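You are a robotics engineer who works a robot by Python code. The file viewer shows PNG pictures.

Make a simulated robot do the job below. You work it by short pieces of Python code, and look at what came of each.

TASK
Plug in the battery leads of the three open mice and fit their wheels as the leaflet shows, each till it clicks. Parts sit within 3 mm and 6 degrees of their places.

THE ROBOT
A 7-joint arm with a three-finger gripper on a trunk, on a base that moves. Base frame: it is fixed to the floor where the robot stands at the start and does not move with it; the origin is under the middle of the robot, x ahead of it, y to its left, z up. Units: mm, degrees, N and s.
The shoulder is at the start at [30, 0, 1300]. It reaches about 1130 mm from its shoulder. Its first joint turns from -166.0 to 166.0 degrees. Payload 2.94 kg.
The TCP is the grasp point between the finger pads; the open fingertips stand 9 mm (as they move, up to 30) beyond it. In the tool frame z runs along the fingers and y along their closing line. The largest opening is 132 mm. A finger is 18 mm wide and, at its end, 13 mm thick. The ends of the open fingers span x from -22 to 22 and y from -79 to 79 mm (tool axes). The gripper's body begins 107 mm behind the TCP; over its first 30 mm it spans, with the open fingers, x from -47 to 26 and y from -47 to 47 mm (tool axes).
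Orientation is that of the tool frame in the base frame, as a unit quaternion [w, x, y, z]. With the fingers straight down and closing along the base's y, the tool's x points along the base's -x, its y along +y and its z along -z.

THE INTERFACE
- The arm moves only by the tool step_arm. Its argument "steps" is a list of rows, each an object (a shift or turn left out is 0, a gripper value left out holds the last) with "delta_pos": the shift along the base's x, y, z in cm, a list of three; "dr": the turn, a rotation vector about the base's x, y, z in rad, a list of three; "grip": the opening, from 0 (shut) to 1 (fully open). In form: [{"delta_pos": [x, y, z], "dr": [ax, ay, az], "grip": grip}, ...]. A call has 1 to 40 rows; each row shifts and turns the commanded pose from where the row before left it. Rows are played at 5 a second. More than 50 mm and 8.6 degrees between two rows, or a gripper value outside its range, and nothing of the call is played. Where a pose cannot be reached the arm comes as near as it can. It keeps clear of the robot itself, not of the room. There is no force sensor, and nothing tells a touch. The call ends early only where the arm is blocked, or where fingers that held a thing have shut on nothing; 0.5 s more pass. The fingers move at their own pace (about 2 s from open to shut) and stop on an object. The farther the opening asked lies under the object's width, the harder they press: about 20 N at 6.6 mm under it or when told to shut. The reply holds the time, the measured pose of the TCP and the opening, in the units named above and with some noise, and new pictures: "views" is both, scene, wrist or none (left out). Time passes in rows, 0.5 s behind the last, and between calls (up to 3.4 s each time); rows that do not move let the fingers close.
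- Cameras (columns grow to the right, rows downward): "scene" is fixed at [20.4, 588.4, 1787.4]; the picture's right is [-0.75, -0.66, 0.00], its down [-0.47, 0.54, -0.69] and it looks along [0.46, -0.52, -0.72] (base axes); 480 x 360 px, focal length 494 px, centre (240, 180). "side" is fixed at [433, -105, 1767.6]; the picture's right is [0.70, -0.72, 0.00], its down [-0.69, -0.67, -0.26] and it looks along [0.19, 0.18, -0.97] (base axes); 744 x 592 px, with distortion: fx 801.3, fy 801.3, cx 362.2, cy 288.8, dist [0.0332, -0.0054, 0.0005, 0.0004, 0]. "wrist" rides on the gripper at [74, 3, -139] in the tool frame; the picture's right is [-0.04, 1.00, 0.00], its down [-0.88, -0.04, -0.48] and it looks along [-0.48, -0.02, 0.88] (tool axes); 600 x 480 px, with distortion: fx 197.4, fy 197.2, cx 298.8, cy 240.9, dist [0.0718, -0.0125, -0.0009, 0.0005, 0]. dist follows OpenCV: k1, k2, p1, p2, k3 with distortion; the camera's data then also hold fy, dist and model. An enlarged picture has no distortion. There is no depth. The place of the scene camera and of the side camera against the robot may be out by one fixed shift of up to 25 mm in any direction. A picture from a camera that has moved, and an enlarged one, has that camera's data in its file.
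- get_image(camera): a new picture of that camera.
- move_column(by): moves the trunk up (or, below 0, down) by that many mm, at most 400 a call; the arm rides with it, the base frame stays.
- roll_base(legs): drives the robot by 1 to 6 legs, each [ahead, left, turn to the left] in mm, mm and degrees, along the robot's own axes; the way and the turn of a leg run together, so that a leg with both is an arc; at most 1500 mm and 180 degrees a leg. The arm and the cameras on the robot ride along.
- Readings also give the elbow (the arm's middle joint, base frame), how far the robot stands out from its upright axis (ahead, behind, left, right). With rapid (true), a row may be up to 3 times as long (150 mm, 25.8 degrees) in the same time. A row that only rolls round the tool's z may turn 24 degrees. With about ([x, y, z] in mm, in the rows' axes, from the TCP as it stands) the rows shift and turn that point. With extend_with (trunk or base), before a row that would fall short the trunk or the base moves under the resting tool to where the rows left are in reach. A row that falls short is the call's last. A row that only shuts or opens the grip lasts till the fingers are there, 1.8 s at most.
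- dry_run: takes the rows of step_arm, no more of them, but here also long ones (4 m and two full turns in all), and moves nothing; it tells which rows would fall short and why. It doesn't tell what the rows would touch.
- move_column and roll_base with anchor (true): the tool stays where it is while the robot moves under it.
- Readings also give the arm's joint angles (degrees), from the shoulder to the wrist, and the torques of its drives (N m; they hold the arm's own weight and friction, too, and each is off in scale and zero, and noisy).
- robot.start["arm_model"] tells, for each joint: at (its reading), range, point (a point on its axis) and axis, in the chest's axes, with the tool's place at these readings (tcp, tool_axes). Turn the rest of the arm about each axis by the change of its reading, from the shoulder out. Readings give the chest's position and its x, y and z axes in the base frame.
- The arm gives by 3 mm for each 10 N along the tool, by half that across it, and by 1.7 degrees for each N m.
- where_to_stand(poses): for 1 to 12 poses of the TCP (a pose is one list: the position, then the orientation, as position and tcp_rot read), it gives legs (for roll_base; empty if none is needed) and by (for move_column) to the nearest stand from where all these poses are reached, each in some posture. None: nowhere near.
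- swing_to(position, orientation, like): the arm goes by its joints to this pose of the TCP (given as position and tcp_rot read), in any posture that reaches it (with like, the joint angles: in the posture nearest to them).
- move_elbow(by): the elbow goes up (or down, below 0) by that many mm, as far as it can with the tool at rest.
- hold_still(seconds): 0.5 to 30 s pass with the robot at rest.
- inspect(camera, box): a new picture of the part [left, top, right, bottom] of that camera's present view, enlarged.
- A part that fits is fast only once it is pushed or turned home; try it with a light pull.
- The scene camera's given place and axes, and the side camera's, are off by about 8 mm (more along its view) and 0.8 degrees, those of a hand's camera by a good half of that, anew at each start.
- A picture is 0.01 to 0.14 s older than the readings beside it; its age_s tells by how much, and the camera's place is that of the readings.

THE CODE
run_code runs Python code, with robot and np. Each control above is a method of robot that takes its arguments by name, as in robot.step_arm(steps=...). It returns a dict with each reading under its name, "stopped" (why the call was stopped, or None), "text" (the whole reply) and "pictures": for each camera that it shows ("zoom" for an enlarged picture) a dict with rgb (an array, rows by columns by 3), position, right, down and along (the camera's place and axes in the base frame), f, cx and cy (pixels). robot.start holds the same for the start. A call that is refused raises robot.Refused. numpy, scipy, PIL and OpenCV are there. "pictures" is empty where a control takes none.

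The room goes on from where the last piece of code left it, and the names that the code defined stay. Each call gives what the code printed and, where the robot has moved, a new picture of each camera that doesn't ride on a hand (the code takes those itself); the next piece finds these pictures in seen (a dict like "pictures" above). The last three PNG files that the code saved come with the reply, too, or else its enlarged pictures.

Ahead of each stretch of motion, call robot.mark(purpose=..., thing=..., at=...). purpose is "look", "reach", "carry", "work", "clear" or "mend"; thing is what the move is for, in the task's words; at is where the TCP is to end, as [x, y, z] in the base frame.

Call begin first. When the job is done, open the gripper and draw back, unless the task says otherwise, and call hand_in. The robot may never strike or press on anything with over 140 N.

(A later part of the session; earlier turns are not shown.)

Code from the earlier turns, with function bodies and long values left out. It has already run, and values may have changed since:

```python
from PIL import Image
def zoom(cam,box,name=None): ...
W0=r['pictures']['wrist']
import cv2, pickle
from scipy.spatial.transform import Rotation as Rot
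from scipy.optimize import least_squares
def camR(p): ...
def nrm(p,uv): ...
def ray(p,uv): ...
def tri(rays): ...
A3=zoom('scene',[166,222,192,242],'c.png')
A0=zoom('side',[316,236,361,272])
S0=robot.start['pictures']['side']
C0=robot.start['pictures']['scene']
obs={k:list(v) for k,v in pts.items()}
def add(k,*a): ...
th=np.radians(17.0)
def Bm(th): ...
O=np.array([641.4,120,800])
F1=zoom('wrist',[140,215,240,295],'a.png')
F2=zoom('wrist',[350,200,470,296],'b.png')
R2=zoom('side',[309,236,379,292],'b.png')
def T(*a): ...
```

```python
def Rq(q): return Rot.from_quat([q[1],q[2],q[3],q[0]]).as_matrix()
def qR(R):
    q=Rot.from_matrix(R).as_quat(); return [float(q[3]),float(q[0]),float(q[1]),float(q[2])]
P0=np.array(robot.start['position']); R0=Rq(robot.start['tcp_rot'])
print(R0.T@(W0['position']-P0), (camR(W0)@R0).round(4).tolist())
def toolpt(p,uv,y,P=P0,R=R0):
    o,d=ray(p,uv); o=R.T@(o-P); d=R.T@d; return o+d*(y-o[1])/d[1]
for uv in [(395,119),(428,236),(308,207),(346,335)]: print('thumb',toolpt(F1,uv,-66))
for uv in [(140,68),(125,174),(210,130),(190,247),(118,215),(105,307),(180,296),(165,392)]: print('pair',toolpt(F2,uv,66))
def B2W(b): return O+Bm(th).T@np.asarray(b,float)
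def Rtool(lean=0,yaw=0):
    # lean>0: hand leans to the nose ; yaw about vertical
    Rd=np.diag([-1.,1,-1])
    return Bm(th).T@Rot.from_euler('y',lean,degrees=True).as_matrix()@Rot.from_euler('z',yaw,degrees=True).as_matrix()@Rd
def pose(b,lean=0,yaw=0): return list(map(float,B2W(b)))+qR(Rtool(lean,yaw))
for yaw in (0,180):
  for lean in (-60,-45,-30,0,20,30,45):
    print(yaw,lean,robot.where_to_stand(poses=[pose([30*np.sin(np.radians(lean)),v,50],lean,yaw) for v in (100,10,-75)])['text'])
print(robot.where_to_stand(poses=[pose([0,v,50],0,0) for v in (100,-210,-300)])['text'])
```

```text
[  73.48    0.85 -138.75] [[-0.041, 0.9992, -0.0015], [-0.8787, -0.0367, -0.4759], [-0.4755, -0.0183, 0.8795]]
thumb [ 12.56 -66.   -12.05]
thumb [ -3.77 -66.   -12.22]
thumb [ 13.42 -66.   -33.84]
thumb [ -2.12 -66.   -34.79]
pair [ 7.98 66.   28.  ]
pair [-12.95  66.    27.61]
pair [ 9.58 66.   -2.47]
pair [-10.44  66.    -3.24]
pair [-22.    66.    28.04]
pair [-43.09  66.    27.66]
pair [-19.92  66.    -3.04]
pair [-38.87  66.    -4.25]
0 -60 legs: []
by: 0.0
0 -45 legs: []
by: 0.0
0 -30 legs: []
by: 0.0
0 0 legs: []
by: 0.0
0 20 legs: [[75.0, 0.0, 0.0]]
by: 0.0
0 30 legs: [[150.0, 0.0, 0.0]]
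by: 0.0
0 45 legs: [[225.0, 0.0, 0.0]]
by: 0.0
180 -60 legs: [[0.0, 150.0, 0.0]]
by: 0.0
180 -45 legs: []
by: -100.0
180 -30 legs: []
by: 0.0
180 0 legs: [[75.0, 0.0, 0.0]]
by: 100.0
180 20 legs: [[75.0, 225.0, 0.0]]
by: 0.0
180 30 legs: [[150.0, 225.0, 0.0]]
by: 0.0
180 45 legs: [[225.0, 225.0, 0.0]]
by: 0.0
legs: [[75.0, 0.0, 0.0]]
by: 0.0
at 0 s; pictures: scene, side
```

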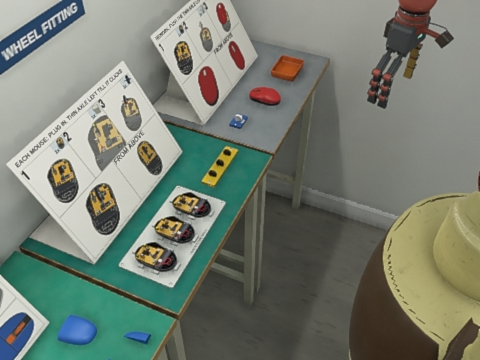

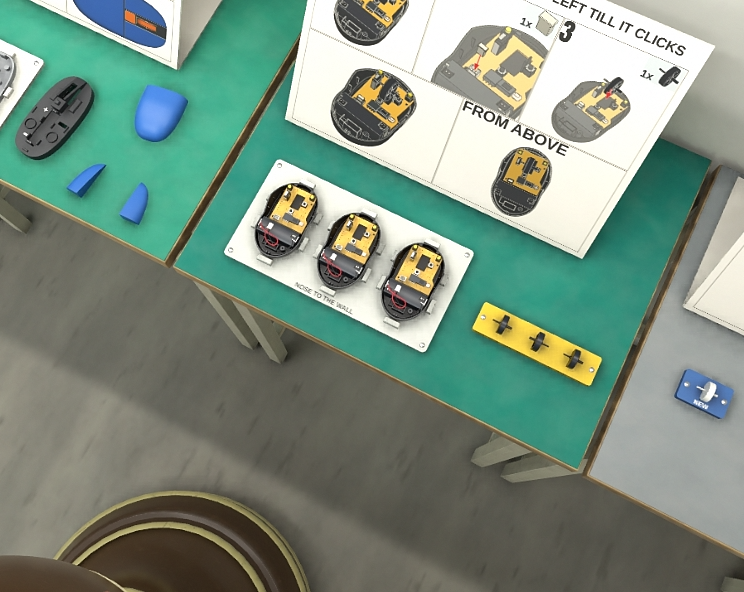

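```python
AM=robot.start['arm_model']
def fk(q,chest=None):
    M=np.eye(4); pts_=[]
    for i in range(7):
        a=np.array(AM['axis'][i]);a/=np.linalg.norm(a);p=np.array(AM['point'][i])
        pts_.append(M[:3,:3]@p+M[:3,3])
        R=Rot.from_rotvec(a*np.radians(q[i]-AM['at'][i])).as_matrix()
        N=np.eye(4);N[:3,:3]=R;N[:3,3]=p-R@p;M=M@N
    P=M[:3,:3]@np.array(AM['tcp'])+M[:3,3]; R=M[:3,:3]@np.array(AM['tool_axes']).T
    return P,R,np.array(pts_)
def row(Pa,Ra,Pb,Rb):
    return {'delta_pos':list(map(float,(Pb-Pa)/10)),'dr':list(map(float,Rot.from_matrix(Rb@Ra.T).as_rotvec()))}
def dry(lst,P=P0,R=R0):
    rows=[]
    for b,l,y in lst:
        Pb,Rb=B2W(b),Rtool(l,y); rows.append(row(P,R,Pb,Rb)); P,R=Pb,Rb
    return robot.dry_run(steps=rows)['text']
print(dry([([-30,100,100],-20,0),([-20,100,50],-30,0),([10,100,50],15,0),([10,100,50],25,0),([15,100,50],35,0),([20,100,50],45,0)]))
print(dry([([-30,-75,100],-20,0),([-20,-75,50],-30,0),([10,-75,50],15,0),([10,-75,50],25,0),([15,-75,50],35,0),([20,-75,50],45,0)]))
print(dry([([0,-300,50],0,0),([0,-257,50],0,90),([0,-257,50],0,180)]))
print(dry([([0,-300,50],0,0),([0,-257,50],0,-90),([0,-257,50],0,-180)]))
```

```text
would fall short: row 3, 4, 5, 6 (row 3: joint 5 at its end (1 is at the shoulder); short by 18.0 mm and 26.0 degrees; the last pose is in reach with the trunk moved by -50.0 mm; with extend_with the robot looks for a place from which the rows are in reach)
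every row is in reach
would fall short: row 3 (row 3: joint 7 at its end (1 is at the shoulder); short by 1.0 mm and 34.0 degrees; another posture of the arm reaches the last pose; with extend_with the robot looks for a place from which the rows are in reach)
every row is in reach
at 0 s; pictures: scene, side
```

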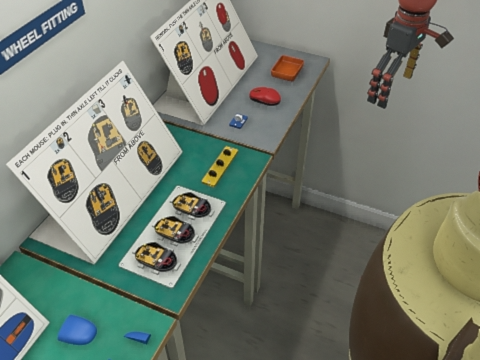

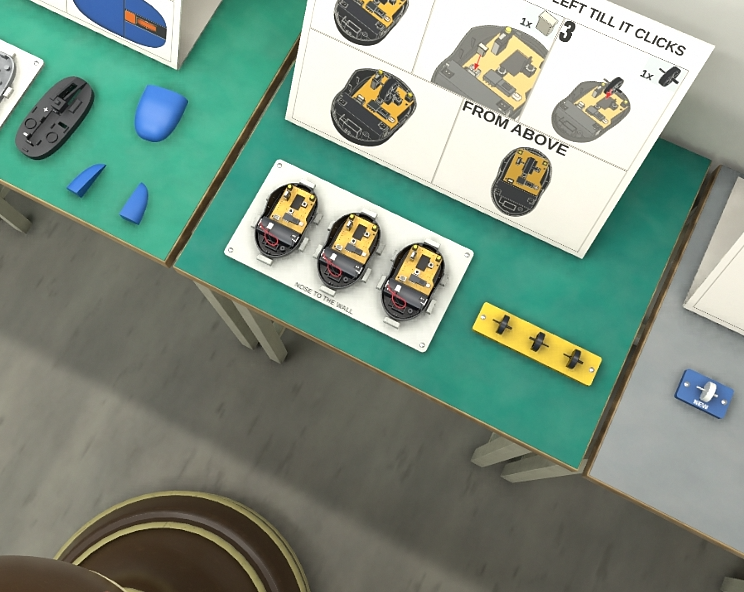

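```python
rng=np.array(AM['range'])
def ik(P,R,chest,q0):
    def f(q):
        p,r,_=fk(q)
        return np.r_[p+chest-P,300*Rot.from_matrix(r@R.T).as_rotvec(),0.01*(q-q0)]
    s=least_squares(f,q0,bounds=(rng[:,0],rng[:,1])); return s.x,np.linalg.norm(s.fun[:6])
q0=np.array(AM['at'])
for ch in ([0,0,1300],[0,0,1150],[0,0,1050],[80,0,1100]):
    print(ch)
    for b,l in (([-30,100,50],-40),([0,100,50],0),([10,100,50],30),([-30,-75,50],-40),([10,-75,50],30),([0,-300,50],0)):
        q,e=ik(B2W(b),Rtool(l),np.array(ch),q0); print('  ',b,l,q.round(0),round(e,1),(fk(q)[2][3]+ch).round(0))
```

```text
[0, 0, 1300]
   [-30, 100, 50] -40 [-22.  34.  51.  91.   5. -36.  -0.] 0.0 [ 353.  132. 1464.]
   [0, 100, 50] 0 [-20.  50.  25.  78.   0.  28.   3.] 0.0 [ 398.  139. 1465.]
   [10, 100, 50] 30 [-19.  76.   8.  51.   1.  76.   2.] 0.0 [ 444.  150. 1341.]
   [-30, -75, 50] -40 [  2.  41.  41.  94. -21. -36.   2.] 0.0 [ 398.   -8. 1464.]
   [10, -75, 50] 30 [-7. 78.  7. 47. -5. 78. -8.] 0.0 [ 468.   53. 1327.]
   [0, -300, 50] 0 [ 14.  63.  16.  61.   0.  40. -31.] 0.0 [ 440.  -97. 1407.]
[0, 0, 1150]
   [-30, 100, 50] -40 [-21.  14.  46. 104.   7. -24.  -3.] 0.0 [ 277.  102. 1442.]
   [0, 100, 50] 0 [-20.  35.  23.  85.   0.  38.   3.] 0.0 [ 344.  119. 1419.]
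   [10, 100, 50] 30 [-19.  60.   9.  59.   1.  82.   2.] 0.0 [ 419.  142. 1304.]
   [-30, -75, 50] -40 [   2.  -15.   95.   64.  102.   12. -117.] 0.0 [ 195.   -2. 1366.]
   [10, -75, 50] 30 [-6. 62.  8. 56. -5. 83. -9.] 0.0 [ 445.   50. 1292.]
   [0, -300, 50] 0 [ 14.  49.  15.  68.   0.  48. -31.] 0.0 [ 402.  -88. 1361.]
[0, 0, 1050]
   [-30, 100, 50] -40 [-21.   3.  41. 109.  12. -13.  -8.] 0.0 [ 210.   76. 1405.]
   [0, 100, 50] 0 [-20.  28.  19.  86.   0.  47.   3.] 0.0 [ 303.  104. 1371.]
   [10, 100, 50] 30 [-19.  53.   8.  60.   1.  89.   2.] 0.0 [ 396.  134. 1260.]
   [-30, -75, 50] -40 [  2. -27.  92.  69.  56.  14. -70.] 0.0 [ 142.   -1. 1309.]
   [10, -75, 50] 30 [-6. 55.  7. 57. -5. 90. -9.] 0.0 [ 423.   48. 1248.]
   [0, -300, 50] 0 [ 14.  42.  13.  69.   0.  56. -31.] 0.0 [ 373.  -81. 1312.]
[80, 0, 1100]
   [-30, 100, 50] -40 [-26.   0.  48. 115.  14. -24.  -6.] 0.0 [ 281.   90. 1441.]
   [0, 100, 50] 0 [-23.  22.  26.  97.   0.  36.   6.] 0.0 [ 359.  110. 1430.]
   [10, 100, 50] 30 [-22.  44.  15.  75.   3.  76.   3.] 0.0 [ 448.  139. 1341.]
   [-30, -75, 50] -40 [   2.  -35.   95.   84.   97.   12. -112.] 0.0 [ 189.   -0. 1361.]
   [10, -75, 50] 30 [-7. 45. 15. 73. -5. 76. -7.] 0.0 [ 475.   50. 1335.]
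   [0, -300, 50] 0 [ 15.  34.  20.  82.   0.  44. -32.] 0.0 [ 423.  -84. 1386.]
at 0 s; pictures: none, as the robot has not moved
```

```python
from scipy import ndimage as ndi
from PIL import ImageDraw
# camera = (C,R) in bench frame ; picture intrinsics from zoom
def nomcam(p): return (Bm(th)@(np.array(p['position'])-O), Rot.from_matrix(camR(p)@Bm(th).T).as_matrix())
def proj(cam,p,X):
    Y=(np.atleast_2d(X)-cam[0])@cam[1].T
    return Y[:,:2]/Y[:,2:]*p['f']+[p['cx'],p['cy']]
def bray(cam,p,uv):
    n=nrm(p,uv); d=cam[1].T@np.array([n[0],n[1],1]); return cam[0],d/np.linalg.norm(d)
def onplane(cam,p,uv,val,ax=2):
    o,d=bray(cam,p,uv); return o+d*(val-o[ax])/d[ax]
RAW={'side':S0,'scene':C0,'wrist':W0}
def rawproj(name,cam,X):
    p=RAW[name]; Y=(np.atleast_2d(X)-cam[0])@cam[1].T
    K=np.array([[p['f'],0,p['cx']],[0,p.get('fy',p['f']),p['cy']],[0,0,1]])
    return cv2.projectPoints(Y.astype(float),np.zeros(3),np.zeros(3),K,np.array(p.get('dist',np.zeros(5))))[0].reshape(-1,2)
def zoomat(name,cam,X,w,fn=None):
    H,Wd=RAW[name]['rgb'].shape[:2]; h=w*H/Wd
    c=rawproj(name,cam,X)[0]
    l=int(np.clip(round(c[0]-w/2),0,Wd-w)); t=int(np.clip(round(c[1]-h/2),0,H-round(h)))
    return zoom(name,[l,t,l+w,t+round(h)],fn)
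cS,cC=nomcam(S0),nomcam(C0)
ZS=[zoomat('side',cS,[5,v,15],124) for v in (88,0,-88)]
ZC=[zoomat('scene',cC,[5,v,15],80) for v in (88,0,-88)]
def dots(p,sig):
    g=p['rgb'][...,0].astype(float)
    L=ndi.gaussian_filter(g,sig*2.2)-ndi.gaussian_filter(g,sig*0.7)
    mx=(L==ndi.maximum_filter(L,5))&(L>8)
    out=[]
    for y,x in zip(*np.nonzero(mx)):
        r=int(sig*3)
        if min(x,y)<r+1 or y>g.shape[0]-r-2 or x>g.shape[1]-r-2: continue
        w=p['rgb'][y-r:y+r+1,x-r:x+r+1].astype(float)
        if (w[...,0]-w[...,2]).min()>35 and p['rgb'][y,x,0]>100: out.append((x,y,L[y,x]))
    return out
im=Image.fromarray(ZS[1]['rgb']);d=ImageDraw.Draw(im)
for i,(x,y,s) in enumerate(dots(ZS[1],1.6)):
    d.ellipse([x-5,y-5,x+5,y+5],outline='red');d.text((x+6,y-5),str(i),fill='blue'); print(i,round(s),onplane(cS,ZS[1],(x,y),12.6))
im.crop((200,50,560,420)).resize((1080,1110),Image.LANCZOS).save('a.png')
```

```text
0 66 [18.09 70.77 12.6 ]
1 68 [12.01 73.77 12.6 ]
2 70 [11.98 71.35 12.6 ]
3 75 [40.3   6.56 12.6 ]
4 14 [ 5.86 69.03 12.6 ]
5 21 [32.16 11.18 12.6 ]
6 21 [31.26 10.47 12.6 ]
7 71 [40.48 -8.55 12.6 ]
8 14 [-0.91 69.48 12.6 ]
9 23 [-0.92 68.03 12.6 ]
10 9 [21.19 16.45 12.6 ]
11 14 [20.38 14.12 12.6 ]
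12 23 [20.46 12.5  12.6 ]
13 49 [18.15 16.53 12.6 ]
14 70 [15.11 16.62 12.6 ]
15 68 [12.17 16.51 12.6 ]
16 71 [ 9.13 16.6  12.6 ]
17 71 [12.25  6.6  12.6 ]
18 71 [ 6.1  16.68 12.6 ]
19 67 [ 18.23 -17.73  12.6 ]
20 9 [10.82 -8.08 12.6 ]
21 70 [ 12.21 -14.68  12.6 ]
22 69 [ 12.28 -17.23  12.6 ]
23 8 [-6.05  7.05 12.6 ]
24 10 [  6.12 -20.14  12.6 ]
25 22 [ -0.67 -19.38  12.6 ]
26 19 [ -0.03 -22.57  12.6 ]
27 8 [ 20.79 -72.89  12.6 ]
28 17 [ 20.67 -75.05  12.6 ]
29 48 [ 18.37 -71.99  12.6 ]
30 18 [ 20.56 -76.27  12.6 ]
31 68 [ 15.36 -71.85  12.6 ]
32 69 [ 12.45 -71.89  12.6 ]
33 69 [  9.35 -72.03  12.6 ]
34 68 [ 12.44 -81.88  12.6 ]
35 71 [  6.35 -71.88  12.6 ]
at 0 s; pictures: a.png
```

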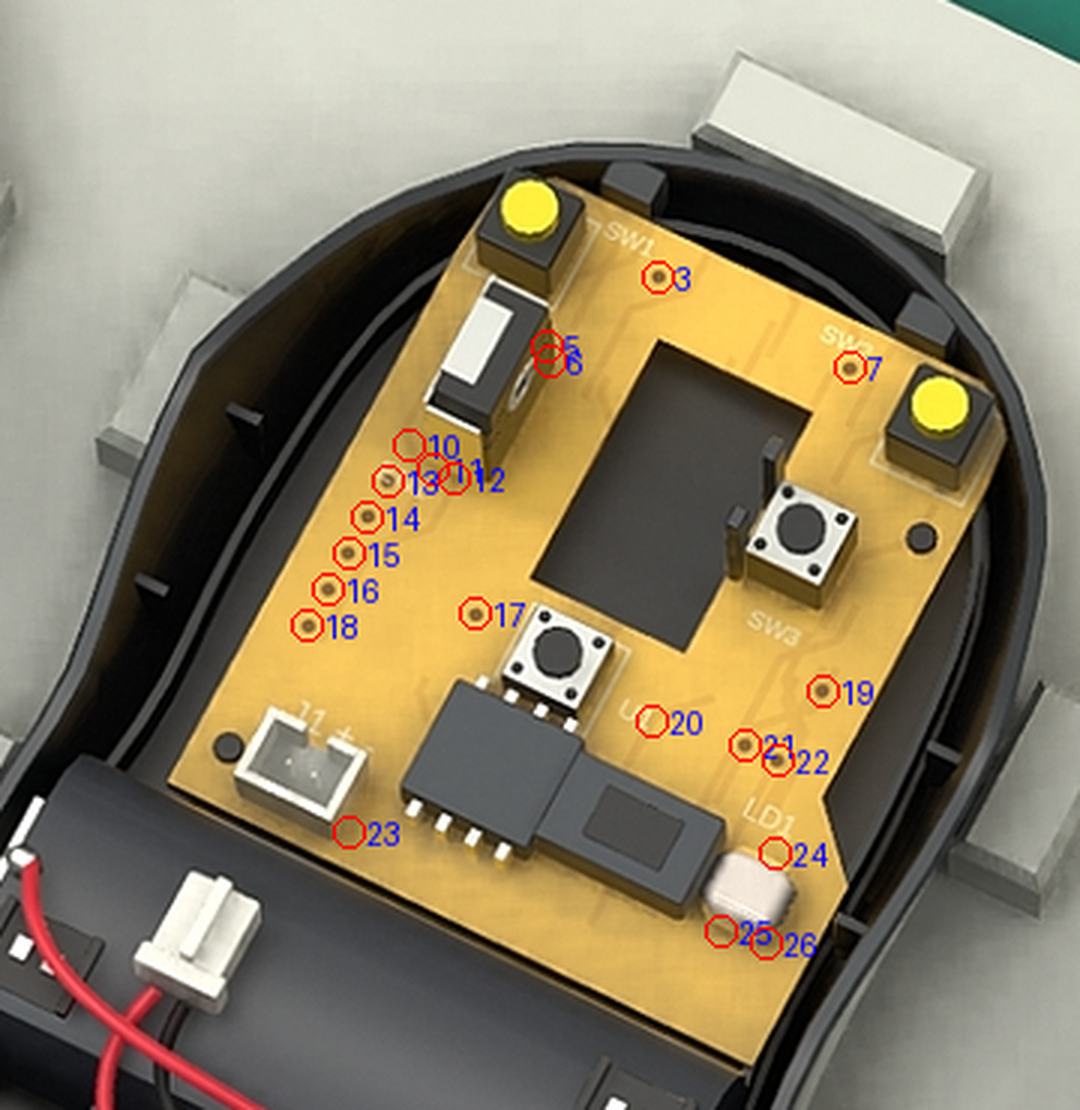

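```python
ZB=12.6
FE={}
for i,(u,v) in enumerate([(8,17),(11,17),(14,17),(17,17),(14,7),(42,7),(42,-8),(20,-17),(14,-14),(14,-16.5)]): FE['v%d'%i]=[np.array([u,v,ZB],float),'via']
FE['y1']=[np.array([40,16,20.6]),'yel'];FE['y2']=[np.array([40,-16,20.6]),'yel']
MO=[np.array([0,88.,0]),np.zeros(3),np.array([0,-88.,0])]
def patch(cam,p,X,half,res,e1=(0,-1,0),e2=(-1,0,0),half2=None,order=1):
    e1=np.array(e1,float);e2=np.array(e2,float)
    a=np.arange(-round(half/res),round(half/res)+1)*res; h2=half2 or half; b=np.arange(-round(h2/res),round(h2/res)+1)*res
    G=X+a[None,:,None]*e1+b[:,None,None]*e2
    uv=proj(cam,p,G.reshape(-1,3)).reshape(len(b),len(a),2).astype(np.float32)
    H,W=p['rgb'].shape[:2]
    ok=(uv[...,0].min()>0)&(uv[...,0].max()<W-1)&(uv[...,1].min()>0)&(uv[...,1].max()<H-1)
    return cv2.remap(p['rgb'],uv[...,0],uv[...,1],cv2.INTER_CUBIC),G,ok
def find(cam,p,X,kind,search=1.2):
    r={'via':0.5,'yel':1.75}[kind]; res=0.04; th_=r+0.6
    im,G,ok=patch(cam,p,X,th_+search,res)
    if not ok: return None
    im=im.astype(np.float32)
    a=np.arange(-round(th_/res),round(th_/res)+1)*res
    Tm=ndi.gaussian_filter((np.hypot(*np.meshgrid(a,a))<r).astype(np.float32),3)
    g=-im[...,1] if kind=='via' else np.clip(im[...,1]-im[...,2],0,None)**3
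    s=cv2.matchTemplate(np.ascontiguousarray(g/np.abs(g).max()),Tm,cv2.TM_CCOEFF_NORMED)
    y,x=np.unravel_index(s.argmax(),s.shape)
    if s.max()<0.8 or min(x,y)==0 or max(x,y)==s.shape[0]-1: return None
    h=len(a)//2
    c=im[y+h,x+h]
    if c[0]-c[2]<20: return None
    return proj(cam,p,G[y+h,x+h])[0]
def upd(cam,x): return (cam[0]+x[:3],cam[1]@Rot.from_rotvec(x[3:6]).as_matrix())
def pnp(cam,ob,ws=(0.01,2)):
    def f(x):
        c=upd(cam,x)
        return np.r_[np.concatenate([(proj(c,p,X)[0]-uv)/p['f']*np.linalg.norm(X-c[0]) for p,X,uv in ob]),x[:3]*ws[0],x[3:]*ws[1]]
    s=least_squares(f,np.zeros(6),x_scale=[1,1,1,.003,.003,.003],loss='soft_l1',f_scale=0.15)
    return upd(cam,s.x),np.sqrt(np.mean(s.fun[:-6]**2))
mp={'m2_v1':'v5','m2_v2':'v6','m2_v3':'v4','m2_v4':'v3','m2_v7':'v0','m2_sw1':'y1','m2_sw2':'y2'}
cams={}
for j,(nm,c,Z) in enumerate((('side',cS,ZS),('scene',cC,ZC))):
    c,e=pnp(c,[(obs[k][j][0],FE[m][0],np.array(obs[k][j][1])) for k,m in mp.items()],(0.02,15))
    for it in range(3):
        ob=[];ids=[]
        for m in range(3):
            for k,(X,kind) in FE.items():
                uv=find(c,Z[m],X+MO[m],kind)
                if uv is not None: ob.append((Z[m],X+MO[m],uv));ids.append((m,k))
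        c,e=pnp(c,ob,(0.002,2))
    print(nm,len(ob),e,c[0],(cS,cC)[j][0]); cams[nm]=(c,ob,ids)
    for (p,X,uv),i in zip(ob,ids): print('   ',i,(onplane(c,p,uv,X[2])-X)[:2],end='')
    print()
Image.fromarray(A0['rgb'][:4,:4]).save('a.png')
```

```text
side 36 0.02728189406453491 [-261.85 -155.44  960.84] [-265.08 -154.24  967.6 ]
    (0, 'v0') [-0. -0.]    (0, 'v1') [-0.    0.04]    (0, 'v2') [-0.    0.04]    (0, 'v3') [0.   0.04]    (0, 'v4') [-0. -0.]    (0, 'v5') [0.01 0.01]    (0, 'v6') [ 0.01 -0.03]    (0, 'v7') [ 0.   -0.04]    (0, 'v8') [-0.   -0.04]    (0, 'v9') [-0.   -0.04]    (0, 'y1') [-0.04 -0.03]    (0, 'y2') [-0.04 -0.04]    (1, 'v0') [-0.    0.03]    (1, 'v1') [-0.    0.03]    (1, 'v2') [0.   0.03]    (1, 'v3') [0.04 0.03]    (1, 'v4') [0.04 0.03]    (1, 'v5') [0.01 0.04]    (1, 'v6') [0.01 0.  ]    (1, 'v7') [ 0. -0.]    (1, 'v8') [ 0.04 -0.01]    (1, 'v9') [ 0.04 -0.05]    (1, 'y1') [-0.04 -0.04]    (1, 'y2') [-0.04 -0.  ]    (2, 'v0') [0.   0.03]    (2, 'v1') [ 0. -0.]    (2, 'v2') [0.   0.04]    (2, 'v3') [0.04 0.04]    (2, 'v4') [ 0. -0.]    (2, 'v5') [0.05 0.  ]    (2, 'v6') [0.01 0.  ]    (2, 'v7') [-0.04 -0.04]    (2, 'v8') [ 0.   -0.04]    (2, 'v9') [ 0.   -0.04]    (2, 'y1') [-0.04 -0.  ]    (2, 'y2') [-0.04  0.  ]
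scene 36 0.05935561851714335 [-455.85  619.88  965.09] [-456.92  629.5   987.4 ]
    (0, 'v0') [-0.04  0.04]    (0, 'v1') [ 0.   -0.04]    (0, 'v2') [0.04 0.  ]    (0, 'v3') [0.04 0.08]    (0, 'v4') [0. 0.]    (0, 'v5') [ 0.09 -0.05]    (0, 'v6') [ 0.05 -0.05]    (0, 'v7') [-0.04  0.  ]    (0, 'v8') [ 0.   -0.12]    (0, 'v9') [-0.04  0.  ]    (0, 'y1') [0.   0.03]    (0, 'y2') [-0.16  0.15]    (1, 'v0') [-0.   -0.04]    (1, 'v1') [-0.04  0.  ]    (1, 'v2') [0.04 0.  ]    (1, 'v3') [ 0.04 -0.04]    (1, 'v4') [-0.  0.]    (1, 'v5') [ 0.09 -0.01]    (1, 'v6') [ 0.04 -0.09]    (1, 'v7') [ 0.04 -0.04]    (1, 'v8') [ 0.04 -0.04]    (1, 'v9') [-0.   -0.04]    (1, 'y1') [-0.08  0.07]    (1, 'y2') [-0.16  0.19]    (2, 'v0') [-0.05  0.04]    (2, 'v1') [0.04 0.04]    (2, 'v2') [ 0.04 -0.  ]    (2, 'v3') [ 0.04 -0.  ]    (2, 'v4') [-0. -0.]    (2, 'v5') [ 0.04 -0.01]    (2, 'v6') [ 0.08 -0.01]    (2, 'v7') [-0. -0.]    (2, 'v8') [-0.   -0.08]    (2, 'v9') [-0.04 -0.04]    (2, 'y1') [-0.04 -0.01]    (2, 'y2') [-0.2   0.35]
at 0 s; pictures: none, as the robot has not moved
```

```python
cS,cC=cams['side'][0],cams['scene'][0]
def T2(ps,us,pc,uc):
    x,e=tri([bray(cS,ps,us),bray(cC,pc,uc)]); return x,round(e[0],2)
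for k,v in obs.items(): print(k,*T2(*v[0],*v[1]))
def rect(cam,p,X,half,res,e1=(0,-1,0),e2=(-1,0,0),half2=None,step=2,gamma=1.0):
    X=np.array(X,float)
    im,G,ok=patch(cam,p,X,half,res,e1,e2,half2)
    im=(255*(im/255.)**gamma).astype(np.uint8)
    I=Image.fromarray(im);d=ImageDraw.Draw(I,'RGBA');H,W=im.shape[:2]
    a1=int(np.argmax(np.abs(e1)));a2=int(np.argmax(np.abs(e2)))
    xs=G[0,:,a1];ys=G[:,0,a2]
    for t in np.arange(np.ceil(xs.min()/step)*step,xs.max(),step):
        x=int(np.argmin(abs(xs-t)));d.line([x,0,x,H],fill=(0,255,255,60));d.text((x+2,0),'%g'%t,fill=(255,0,255,255))
    for t in np.arange(np.ceil(ys.min()/step)*step,ys.max(),step):
        y=int(np.argmin(abs(ys-t)));d.line([0,y,W,y],fill=(0,255,255,60));d.text((0,y+1),'%g'%t,fill=(255,0,255,255))
    return I
def tile(ims,fn,cols=None):
    ims=[Image.fromarray(i) if isinstance(i,np.ndarray) else i for i in ims]
    cols=cols or len(ims); w=max(i.width for i in ims);h=max(i.height for i in ims)
    I=Image.new('RGB',(w*cols,h*((len(ims)+cols-1)//cols)))
    for n,i in enumerate(ims): I.paste(i,(w*(n%cols),h*(n//cols)))
    I.save(fn)
tile([rect(cS,ZS[1],[-3,12,18],6,0.025,step=1),rect(cC,ZC[1],[-3,12,18],6,0.025,step=1),rect(cS,ZS[1],[-19,11,26.2],6,0.025,step=1),rect(cC,ZC[1],[-19,11,26.2],6,0.025,step=1)],'a.png',2)
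tile([rect(cS,ZS[0],[28,88+10.7,19],9,0.035,(1,0,0),(0,0,-1),step=1),rect(cS,ZS[0],[28,88+13,25.2],9,0.035,step=1),rect(cC,ZC[0],[28,88+13,25.2],9,0.035,step=1),rect(cC,ZC[0],[28,88-7.6,19],9,0.035,(1,0,0),(0,0,-1),step=1,gamma=0.6)],'b.png',2)
tile([rect(cC,ZC[0],[-19,88+26,18],16,0.035,(-1,0,0),(0,0,-1),half2=9,gamma=0.5),rect(cS,ZS[0],[-19,88-26,18],16,0.035,(-1,0,0),(0,0,-1),half2=9,gamma=0.5)],'c.png',1)
```

```text
FL [ 63.97 132.86   6.3 ] 0.02
NL [-64.02 132.8    5.23] 0.09
FR [  63.81 -132.87    6.16] 0.08
NR [ -64.53 -133.29    5.74] 0.4
YL [   0.41 -184.31    6.77] 0.43
YR [   1.22 -326.44    7.41] 0.53
m2_sw1 [40.   15.89 20.19] 0.04
m2_sw2 [ 39.99 -16.16  20.17] 0.06
m2_sw3 [ 27.92 -11.47  19.23] 0.06
m2_sw4 [12.87 -0.25 16.9 ] 0.03
m2_postF [30.88 -7.98 23.25] 0.29
m2_v1 [42.    6.92 12.33] 0.1
m2_v2 [41.95 -8.12 12.47] 0.08
m2_v3 [14.01  6.92 12.34] 0.08
m2_v4 [17.   16.94 12.29] 0.11
m2_v7 [ 7.97 16.92 12.35] 0.08
m2_hFR [37.95 -7.33 12.16] 0.15
m2_hNR [18.17 -7.31 12.39] 0.02
m2_hNL [18.01  4.74 12.55] 0.15
m2_eFL [32.57 15.   24.57] 0.23
m2_eFR [32.31 10.4  25.22] 0.36
m2_eNR [22.67 10.58 24.78] 0.1
m2_eNL [22.96 15.1  24.02] 0.08
m2_sFL [-0.01 15.46 17.78] 0.07
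m2_sFR [ 0.12  7.98 17.54] 0.07
m2_sNR [-5.42  7.98 17.51] 0.08
m2_sNL [-5.49 15.5  17.82] 0.15
m2_solderL [-19.16  24.64  23.97] 0.21
m2_solderR [-22.84 -22.21  26.06] 0.97
m2_pRibF [-15.28  10.75  27.16] 0.21
m2_pRibN [-21.02  10.76  26.98] 0.11
m2_pFL [-15.06  13.38  25.67] 0.05
m2_pNR [-22.5    7.47  25.34] 0.06
m2_pNL [-22.46  13.99  25.49] 0.15
L_BL [126.11 157.01   5.59] 0.67
L_BR [ 128.34 -263.54   -1.49] 1.34
L_TR [ 272.93 -261.02  267.44] 1.38
w1_thin [   0.72 -195.74   15.28] 0.12
w2_thick [   0.68 -243.89   15.67] 0.12
at 0 s; pictures: a.png, b.png, c.png
```

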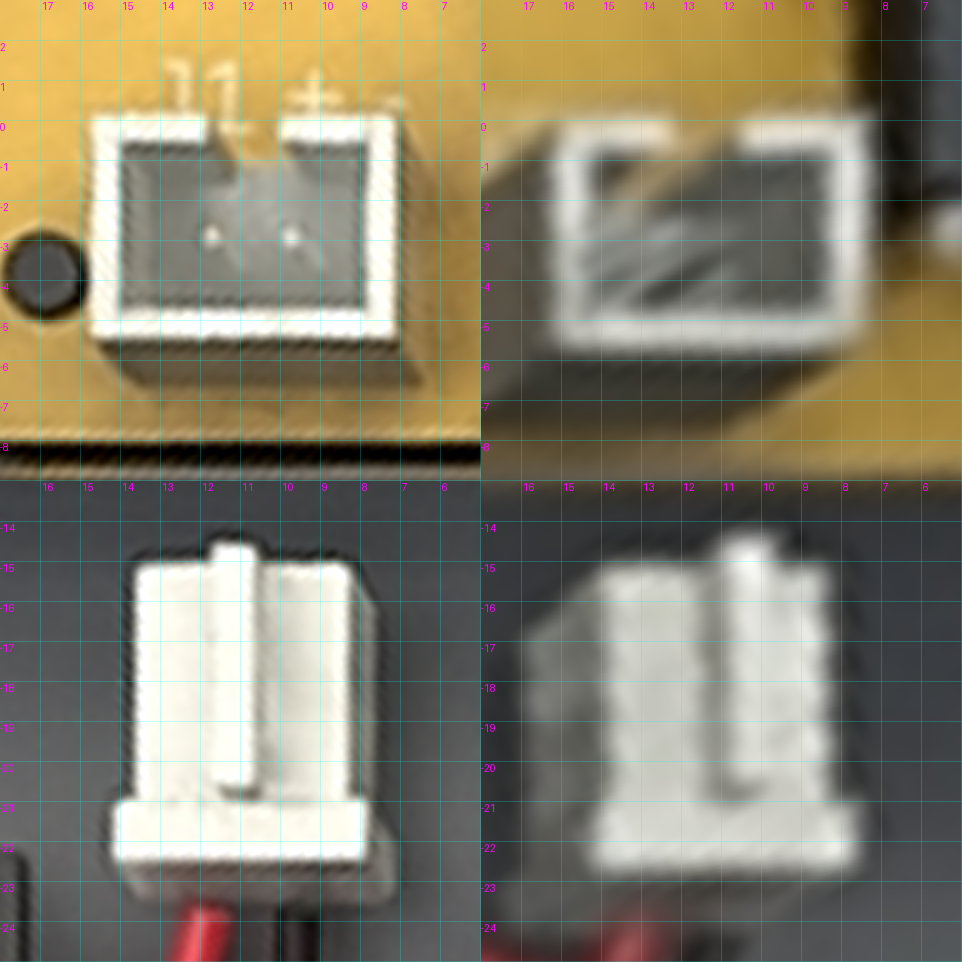

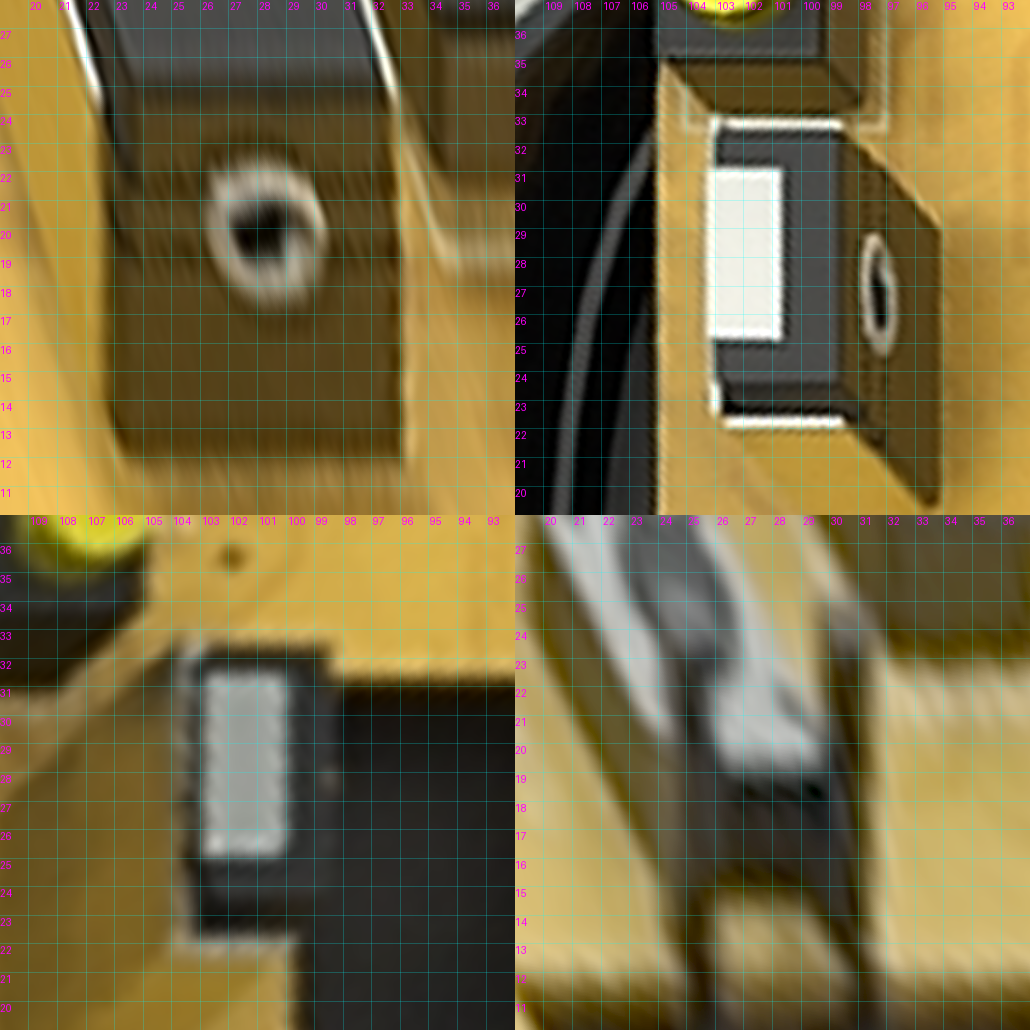

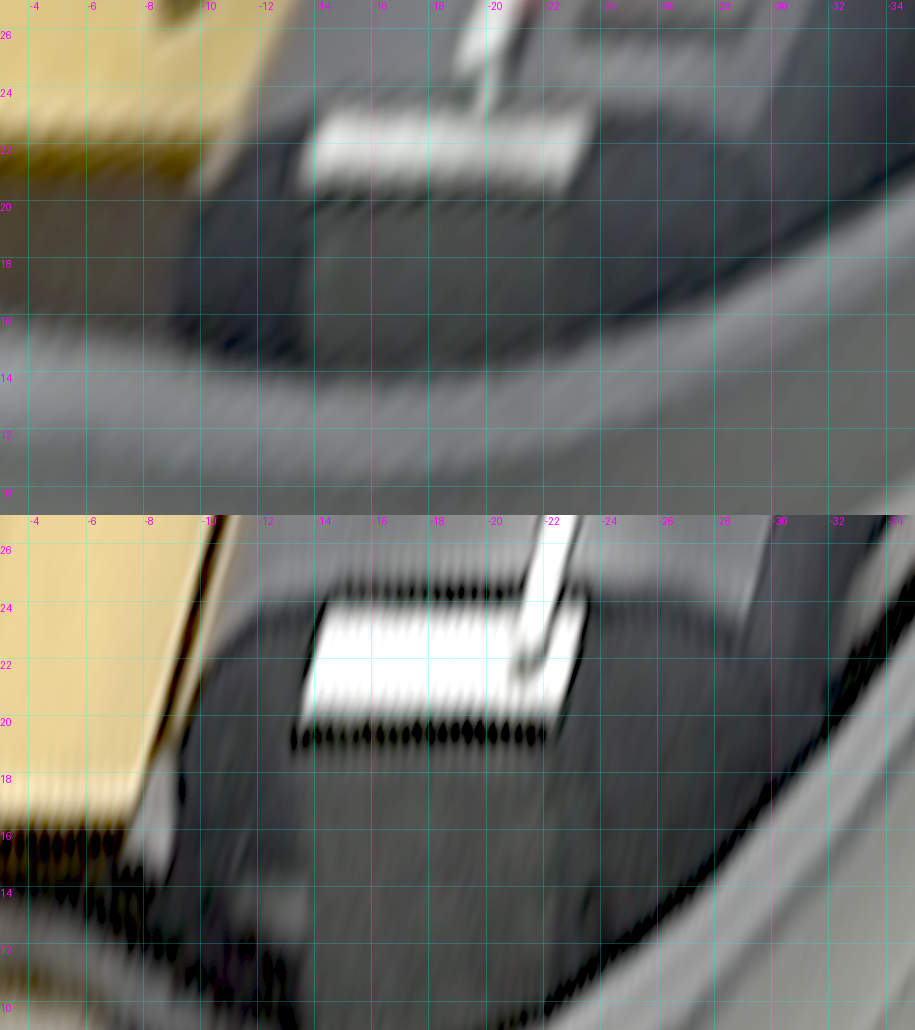

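```python
Pc=P0.copy(); Rc=R0.copy(); Gc=132.0; LOG=[]
def info(r):
    global last
    last=r
    print('t',r['t'],'stop',r['stopped'],'pos',r['position'],'cmd',Pc.round(1),'w',r['width'],'dR',np.degrees(Rot.from_matrix(Rq(r['tcp_rot'])@Rc.T).as_rotvec()).round(2),'q',r['joint angles'],'tq',r['joint torques'])
def play(poses,grips=None,views='wrist'):
    global Pc,Rc,Gc
    rows=[];P,R=Pc,Rc
    for i,(Pb,Rb) in enumerate(poses):
        rw=row(P,R,Pb,Rb)
        if grips is not None and grips[i] is not None: rw['grip']=float(grips[i]/132.)
        rows.append(rw);P,R=Pb,Rb
    r=robot.step_arm(steps=rows,views=views)
    Pc,Rc=P.copy(),R.copy()
    if grips is not None:
        g=[x for x in grips if x is not None]
        if g: Gc=g[-1]
    info(r); return r
def seg(Pa,Ra,Pb,Rb,n,tp=np.zeros(3),ease=True):
    rv=Rot.from_matrix(Rb@Ra.T).as_rotvec(); a=Pa+Ra@tp;b=Pb+Rb@tp;out=[]
    for i in range(1,n+1):
        s=i/n
        if ease: s=s*s*(3-2*s)
        R=Rot.from_rotvec(rv*s).as_matrix()@Ra; out.append((a+(b-a)*s-R@tp,R))
    return out
robot.mark(purpose='reach',thing='battery lead plug of the right mouse',at=list(map(float,B2W([-33,-77,53]))))
r=robot.move_column(by=-150); Pc=Pc+[0,0,-150]; info(r)
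ps=seg(Pc,Rc,B2W([-50,-85,115]),Rtool(-10),16)
r=play(ps,[20]+[None]*15)
Image.fromarray(r['pictures']['wrist']['rgb']).save('a.png')
zoom('wrist',[225,170,375,290],'b.png')
```

```text
t 2.4 stop None pos [388.1, -361.6, 941.3] cmd [ 388.3 -362.1  941.1] w 132.1 dR [0. 0. 0.] q [45.5, 13.2, 25.8, 103.9, 0.1, 37.0, -45.6] tq [-3.97, -22.99, -21.36, -11.45, 0.38, -0.36, 0.03]
t 6.8 stop None pos [616.5, 23.9, 915.4] cmd [618.4  24.1 915. ] w 20.0 dR [-0.19 -0.12 -0.16] q [-1.0, 17.9, 27.7, 98.0, 5.8, 26.6, -20.8] tq [-3.22, -25.85, -23.33, -11.92, 0.44, -0.69, 0.05]
at 7 s; pictures: scene, side, a.png, b.png
```

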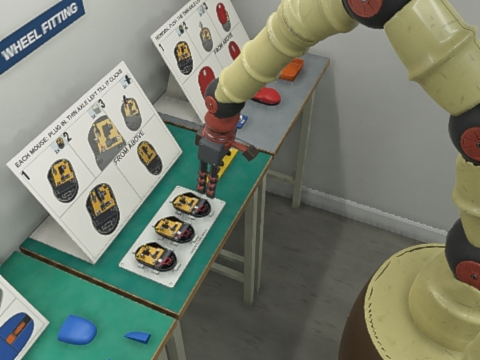

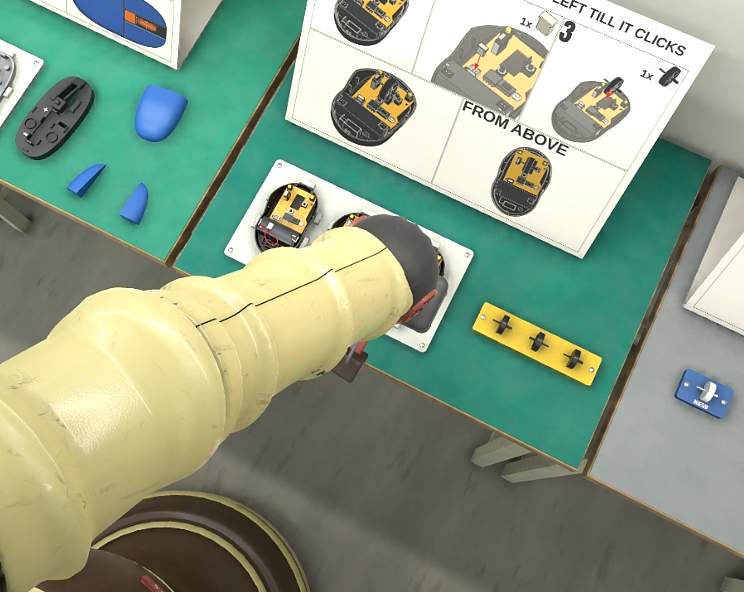

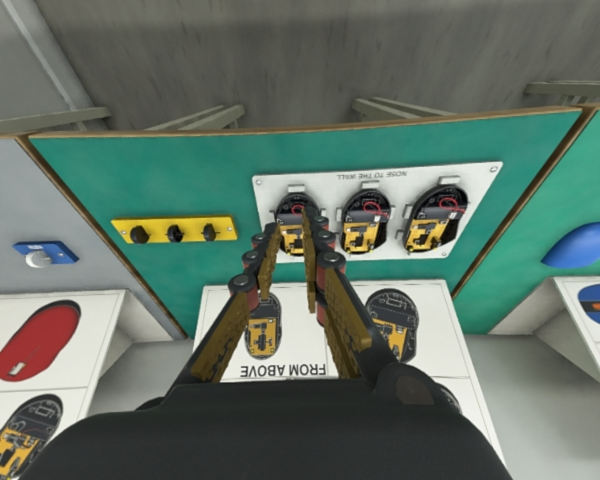

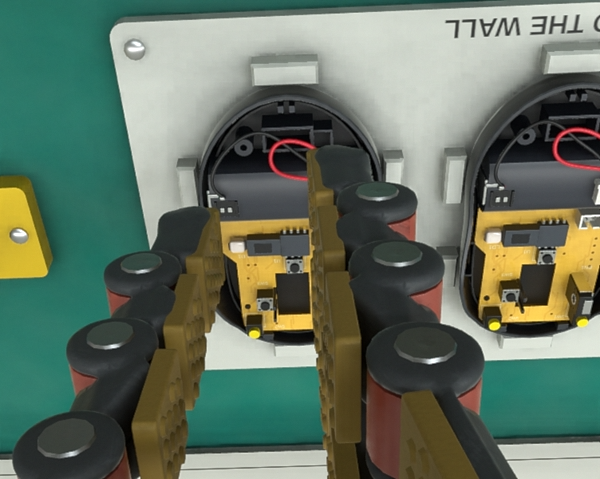

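```python
FE['y1'][0][2]=FE['y2'][0][2]=20.45
def locate(c0,first=False,extra=(),verbose=True):
    c=c0; Z=[zoomat('wrist',c,MO[m]+[15,0,15],100) for m in range(3)]
    for it in range(4):
        ob=list(extra)
        for m in range(3):
            for k,(X,kind) in FE.items():
                if it==0 and kind!='yel': continue
                uv=find(c,Z[m],X+MO[m],kind,(14 if first else 5) if it==0 else (1.3 if it==1 else 0.6))
                if uv is not None: ob.append((Z[m],X+MO[m],uv))
        c,e=pnp(c,ob,(0.03,30) if it==0 else (0.003,1))
    if verbose: print('locate',len(ob),round(e,3),c[0],'pred',c0[0])
    return c,Z,ob
W1=r['pictures']['wrist']; c0=nomcam(W1)
Zw=zoom('wrist',[225,170,375,290])
c1,e=pnp(c0,[(Zw,FE['y2'][0]+MO[2],np.array([255,333.])),(Zw,FE['y2'][0],np.array([494,324.])),(Zw,FE['y1'][0],np.array([583,322.])),(Zw,np.array([-64,-133,6]),np.array([134,48.]))],(0.03,30))
cW,Z,ob=locate(c1)
LOG.append(dict(P=Pc.copy(),R=Rc.copy(),cam=cW,nom=c0,r=last,Z=Z))
print(c0[0],np.degrees(Rot.from_matrix(cW[1].T@c0[1]).as_rotvec()))
G1=zoom('wrist',[262,198,332,254],'a.png')
G2=zoom('scene',[184,165,230,200],'b.png')
G3=zoom('wrist',[335,185,405,241],'c.png')
ZY1=[zoom('wrist',[105,195,205,275]),zoom('wrist',[150,195,250,275])]
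```

```text
locate 28 0.028 [-155.51  -81.69  237.38] pred [-155.08  -80.61  237.85]
[-148.68  -82.02  238.6 ] [0.11 0.05 0.27]
at 7 s; pictures: a.png, b.png, c.png
```

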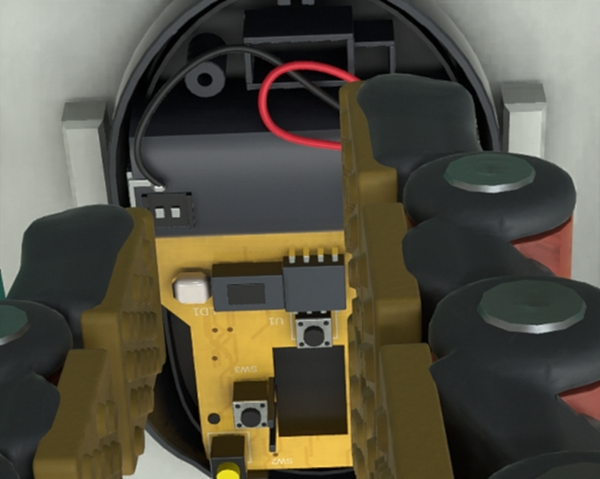

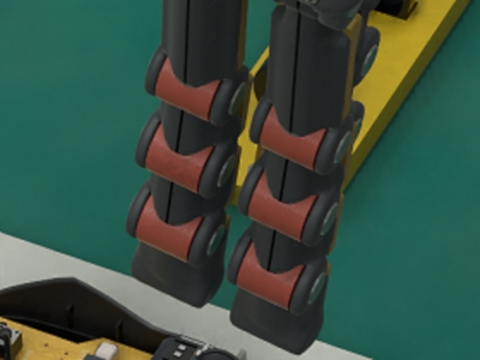

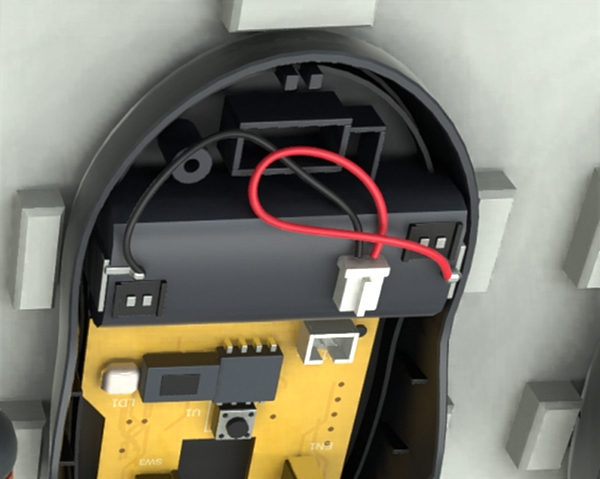

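```python
Rb=Bm(th)@Rc; Pb=Bm(th)@(Pc-O)   # commanded tool pose in nominal bench frame
def totool(cam,P,R): return (R.T@(cam[0]-P),cam[1]@R)
cWt=totool(cW,Pb,Rb); cCt=totool(cC,Pb,Rb); print(cWt[0],cWt[1].round(4).tolist())
caps=[]
for pw,uw,uc in ((G1,(489,172),(317,289)),(G1,(532,305),(328,216)),(Zw,(425,343),(340,147))):
    x,e=tri([bray(cWt,pw,uw),bray(cCt,G2,uc)]); print(x,e);caps.append(x)
xc=np.mean(caps,0)[0]
for uv in ((379,190),(398,257),(425,343)): print('f',onplane(cWt,Zw,uv,xc,0))
for uv in ((139,263),(112,334),(66,435)): print('t',onplane(cWt,Zw,uv,xc-13,0))
G4=zoom('wrist',[295,202,335,234],'a.png')
G5=zoom('wrist',[248,218,288,250],'b.png')
tile([rect(cCt,G2,[xc-24,caps[0][1]+5,10],28,0.06,(1,0,0),(0,0,1),gamma=0.6)],'c.png')
```

```text
[  82.66    3.31 -138.84] [[-0.042, 0.9991, 0.0024], [-0.8787, -0.0358, -0.476], [-0.4755, -0.0221, 0.8795]]
[27.85 15.71 -2.55] [0.42260393284990083, 0.42260393284991676]
[ 27.79  16.39 -29.29] [0.03671174672470873, 0.03671174672477056]
[ 27.71  17.18 -54.46] [0.06794102713055018, 0.0679410271305109]
f [27.78 16.   -3.1 ]
f [ 27.78  16.43 -30.5 ]
f [ 27.78  17.13 -54.7 ]
t [ 14.78 -29.89  -3.38]
t [ 14.78 -29.82 -28.91]
t [ 14.78 -30.79 -54.44]
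at 7 s; pictures: a.png, b.png, c.png
```

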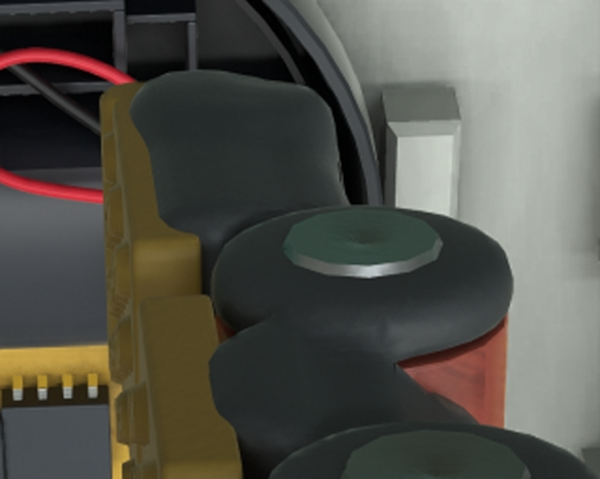

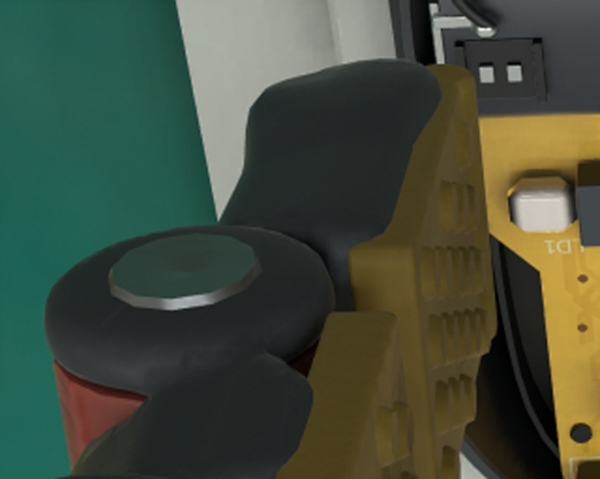

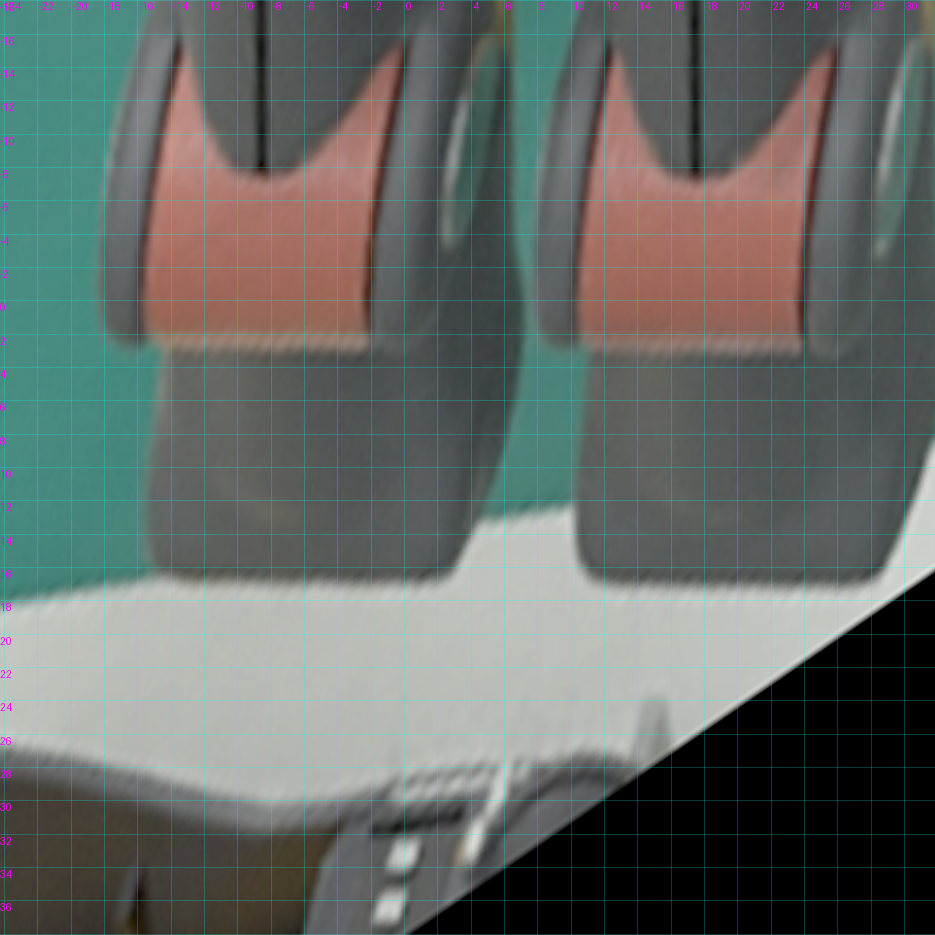

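```python
for uv in ((101,92),(106,85),(135,84),(132,240),(198,236),(210,297),(147,300)): print('f',uv,onplane(cWt,G4,uv,26,0))
for uv in ((475,75),(465,66),(435,65),(412,250),(352,245)): print('t',uv,onplane(cWt,G5,uv,13,0))
for uv in ((497,336),(490,350),(489,338)): print('tf',uv,onplane(cWt,G5,uv,-5,0))
for uv in ((165,245),(161,353),(155,210)): print('G1',onplane(cWt,G1,uv,-17,1))
# open-hand picture in the same frame
tile([rect(cWt,F1,[4,-73,-8],20,0.06,(1,0,0),(0,0,1),gamma=0.6),rect(cWt,F2,[4,59,-8],28,0.06,(1,0,0),(0,0,1),half2=20,gamma=0.6)],'a.png')
tile([rect(cWt,G4,[26,9,15],12,0.04,(0,1,0),(0,0,1),half2=16,gamma=0.6),rect(cWt,G5,[13,-23,15],12,0.04,(0,1,0),(0,0,1),half2=16,gamma=0.6)],'b.png')
tile([rect(cWt,G5,[4,-17,14],15,0.04,(1,0,0),(0,0,1),gamma=0.6)],'c.png')
```

```text
f (101, 92) [26.    3.02 25.4 ]
f (106, 85) [26.    3.33 26.6 ]
f (135, 84) [26.    5.02 26.58]
f (132, 240) [26.    4.37  2.33]
f (198, 236) [26.    7.75  2.53]
f (210, 297) [26.    8.02 -5.47]
f (147, 300) [26.    4.95 -5.55]
t (475, 75) [ 13.   -17.1   25.08]
t (465, 66) [ 13.   -17.84  26.53]
t (435, 65) [ 13.   -19.69  26.86]
t (412, 250) [ 13.   -18.43   1.71]
t (352, 245) [ 13.   -21.74   2.58]
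tf (497, 336) [ -5.   -17.32  25.38]
tf (490, 350) [ -5.   -17.61  23.55]
tf (489, 338) [ -5.   -17.8   25.15]
G1 [  6.02 -17.    32.44]
G1 [ -0.9  -17.    19.93]
G1 [ 12.81 -17.    26.41]
at 7 s; pictures: a.png, b.png, c.png
```

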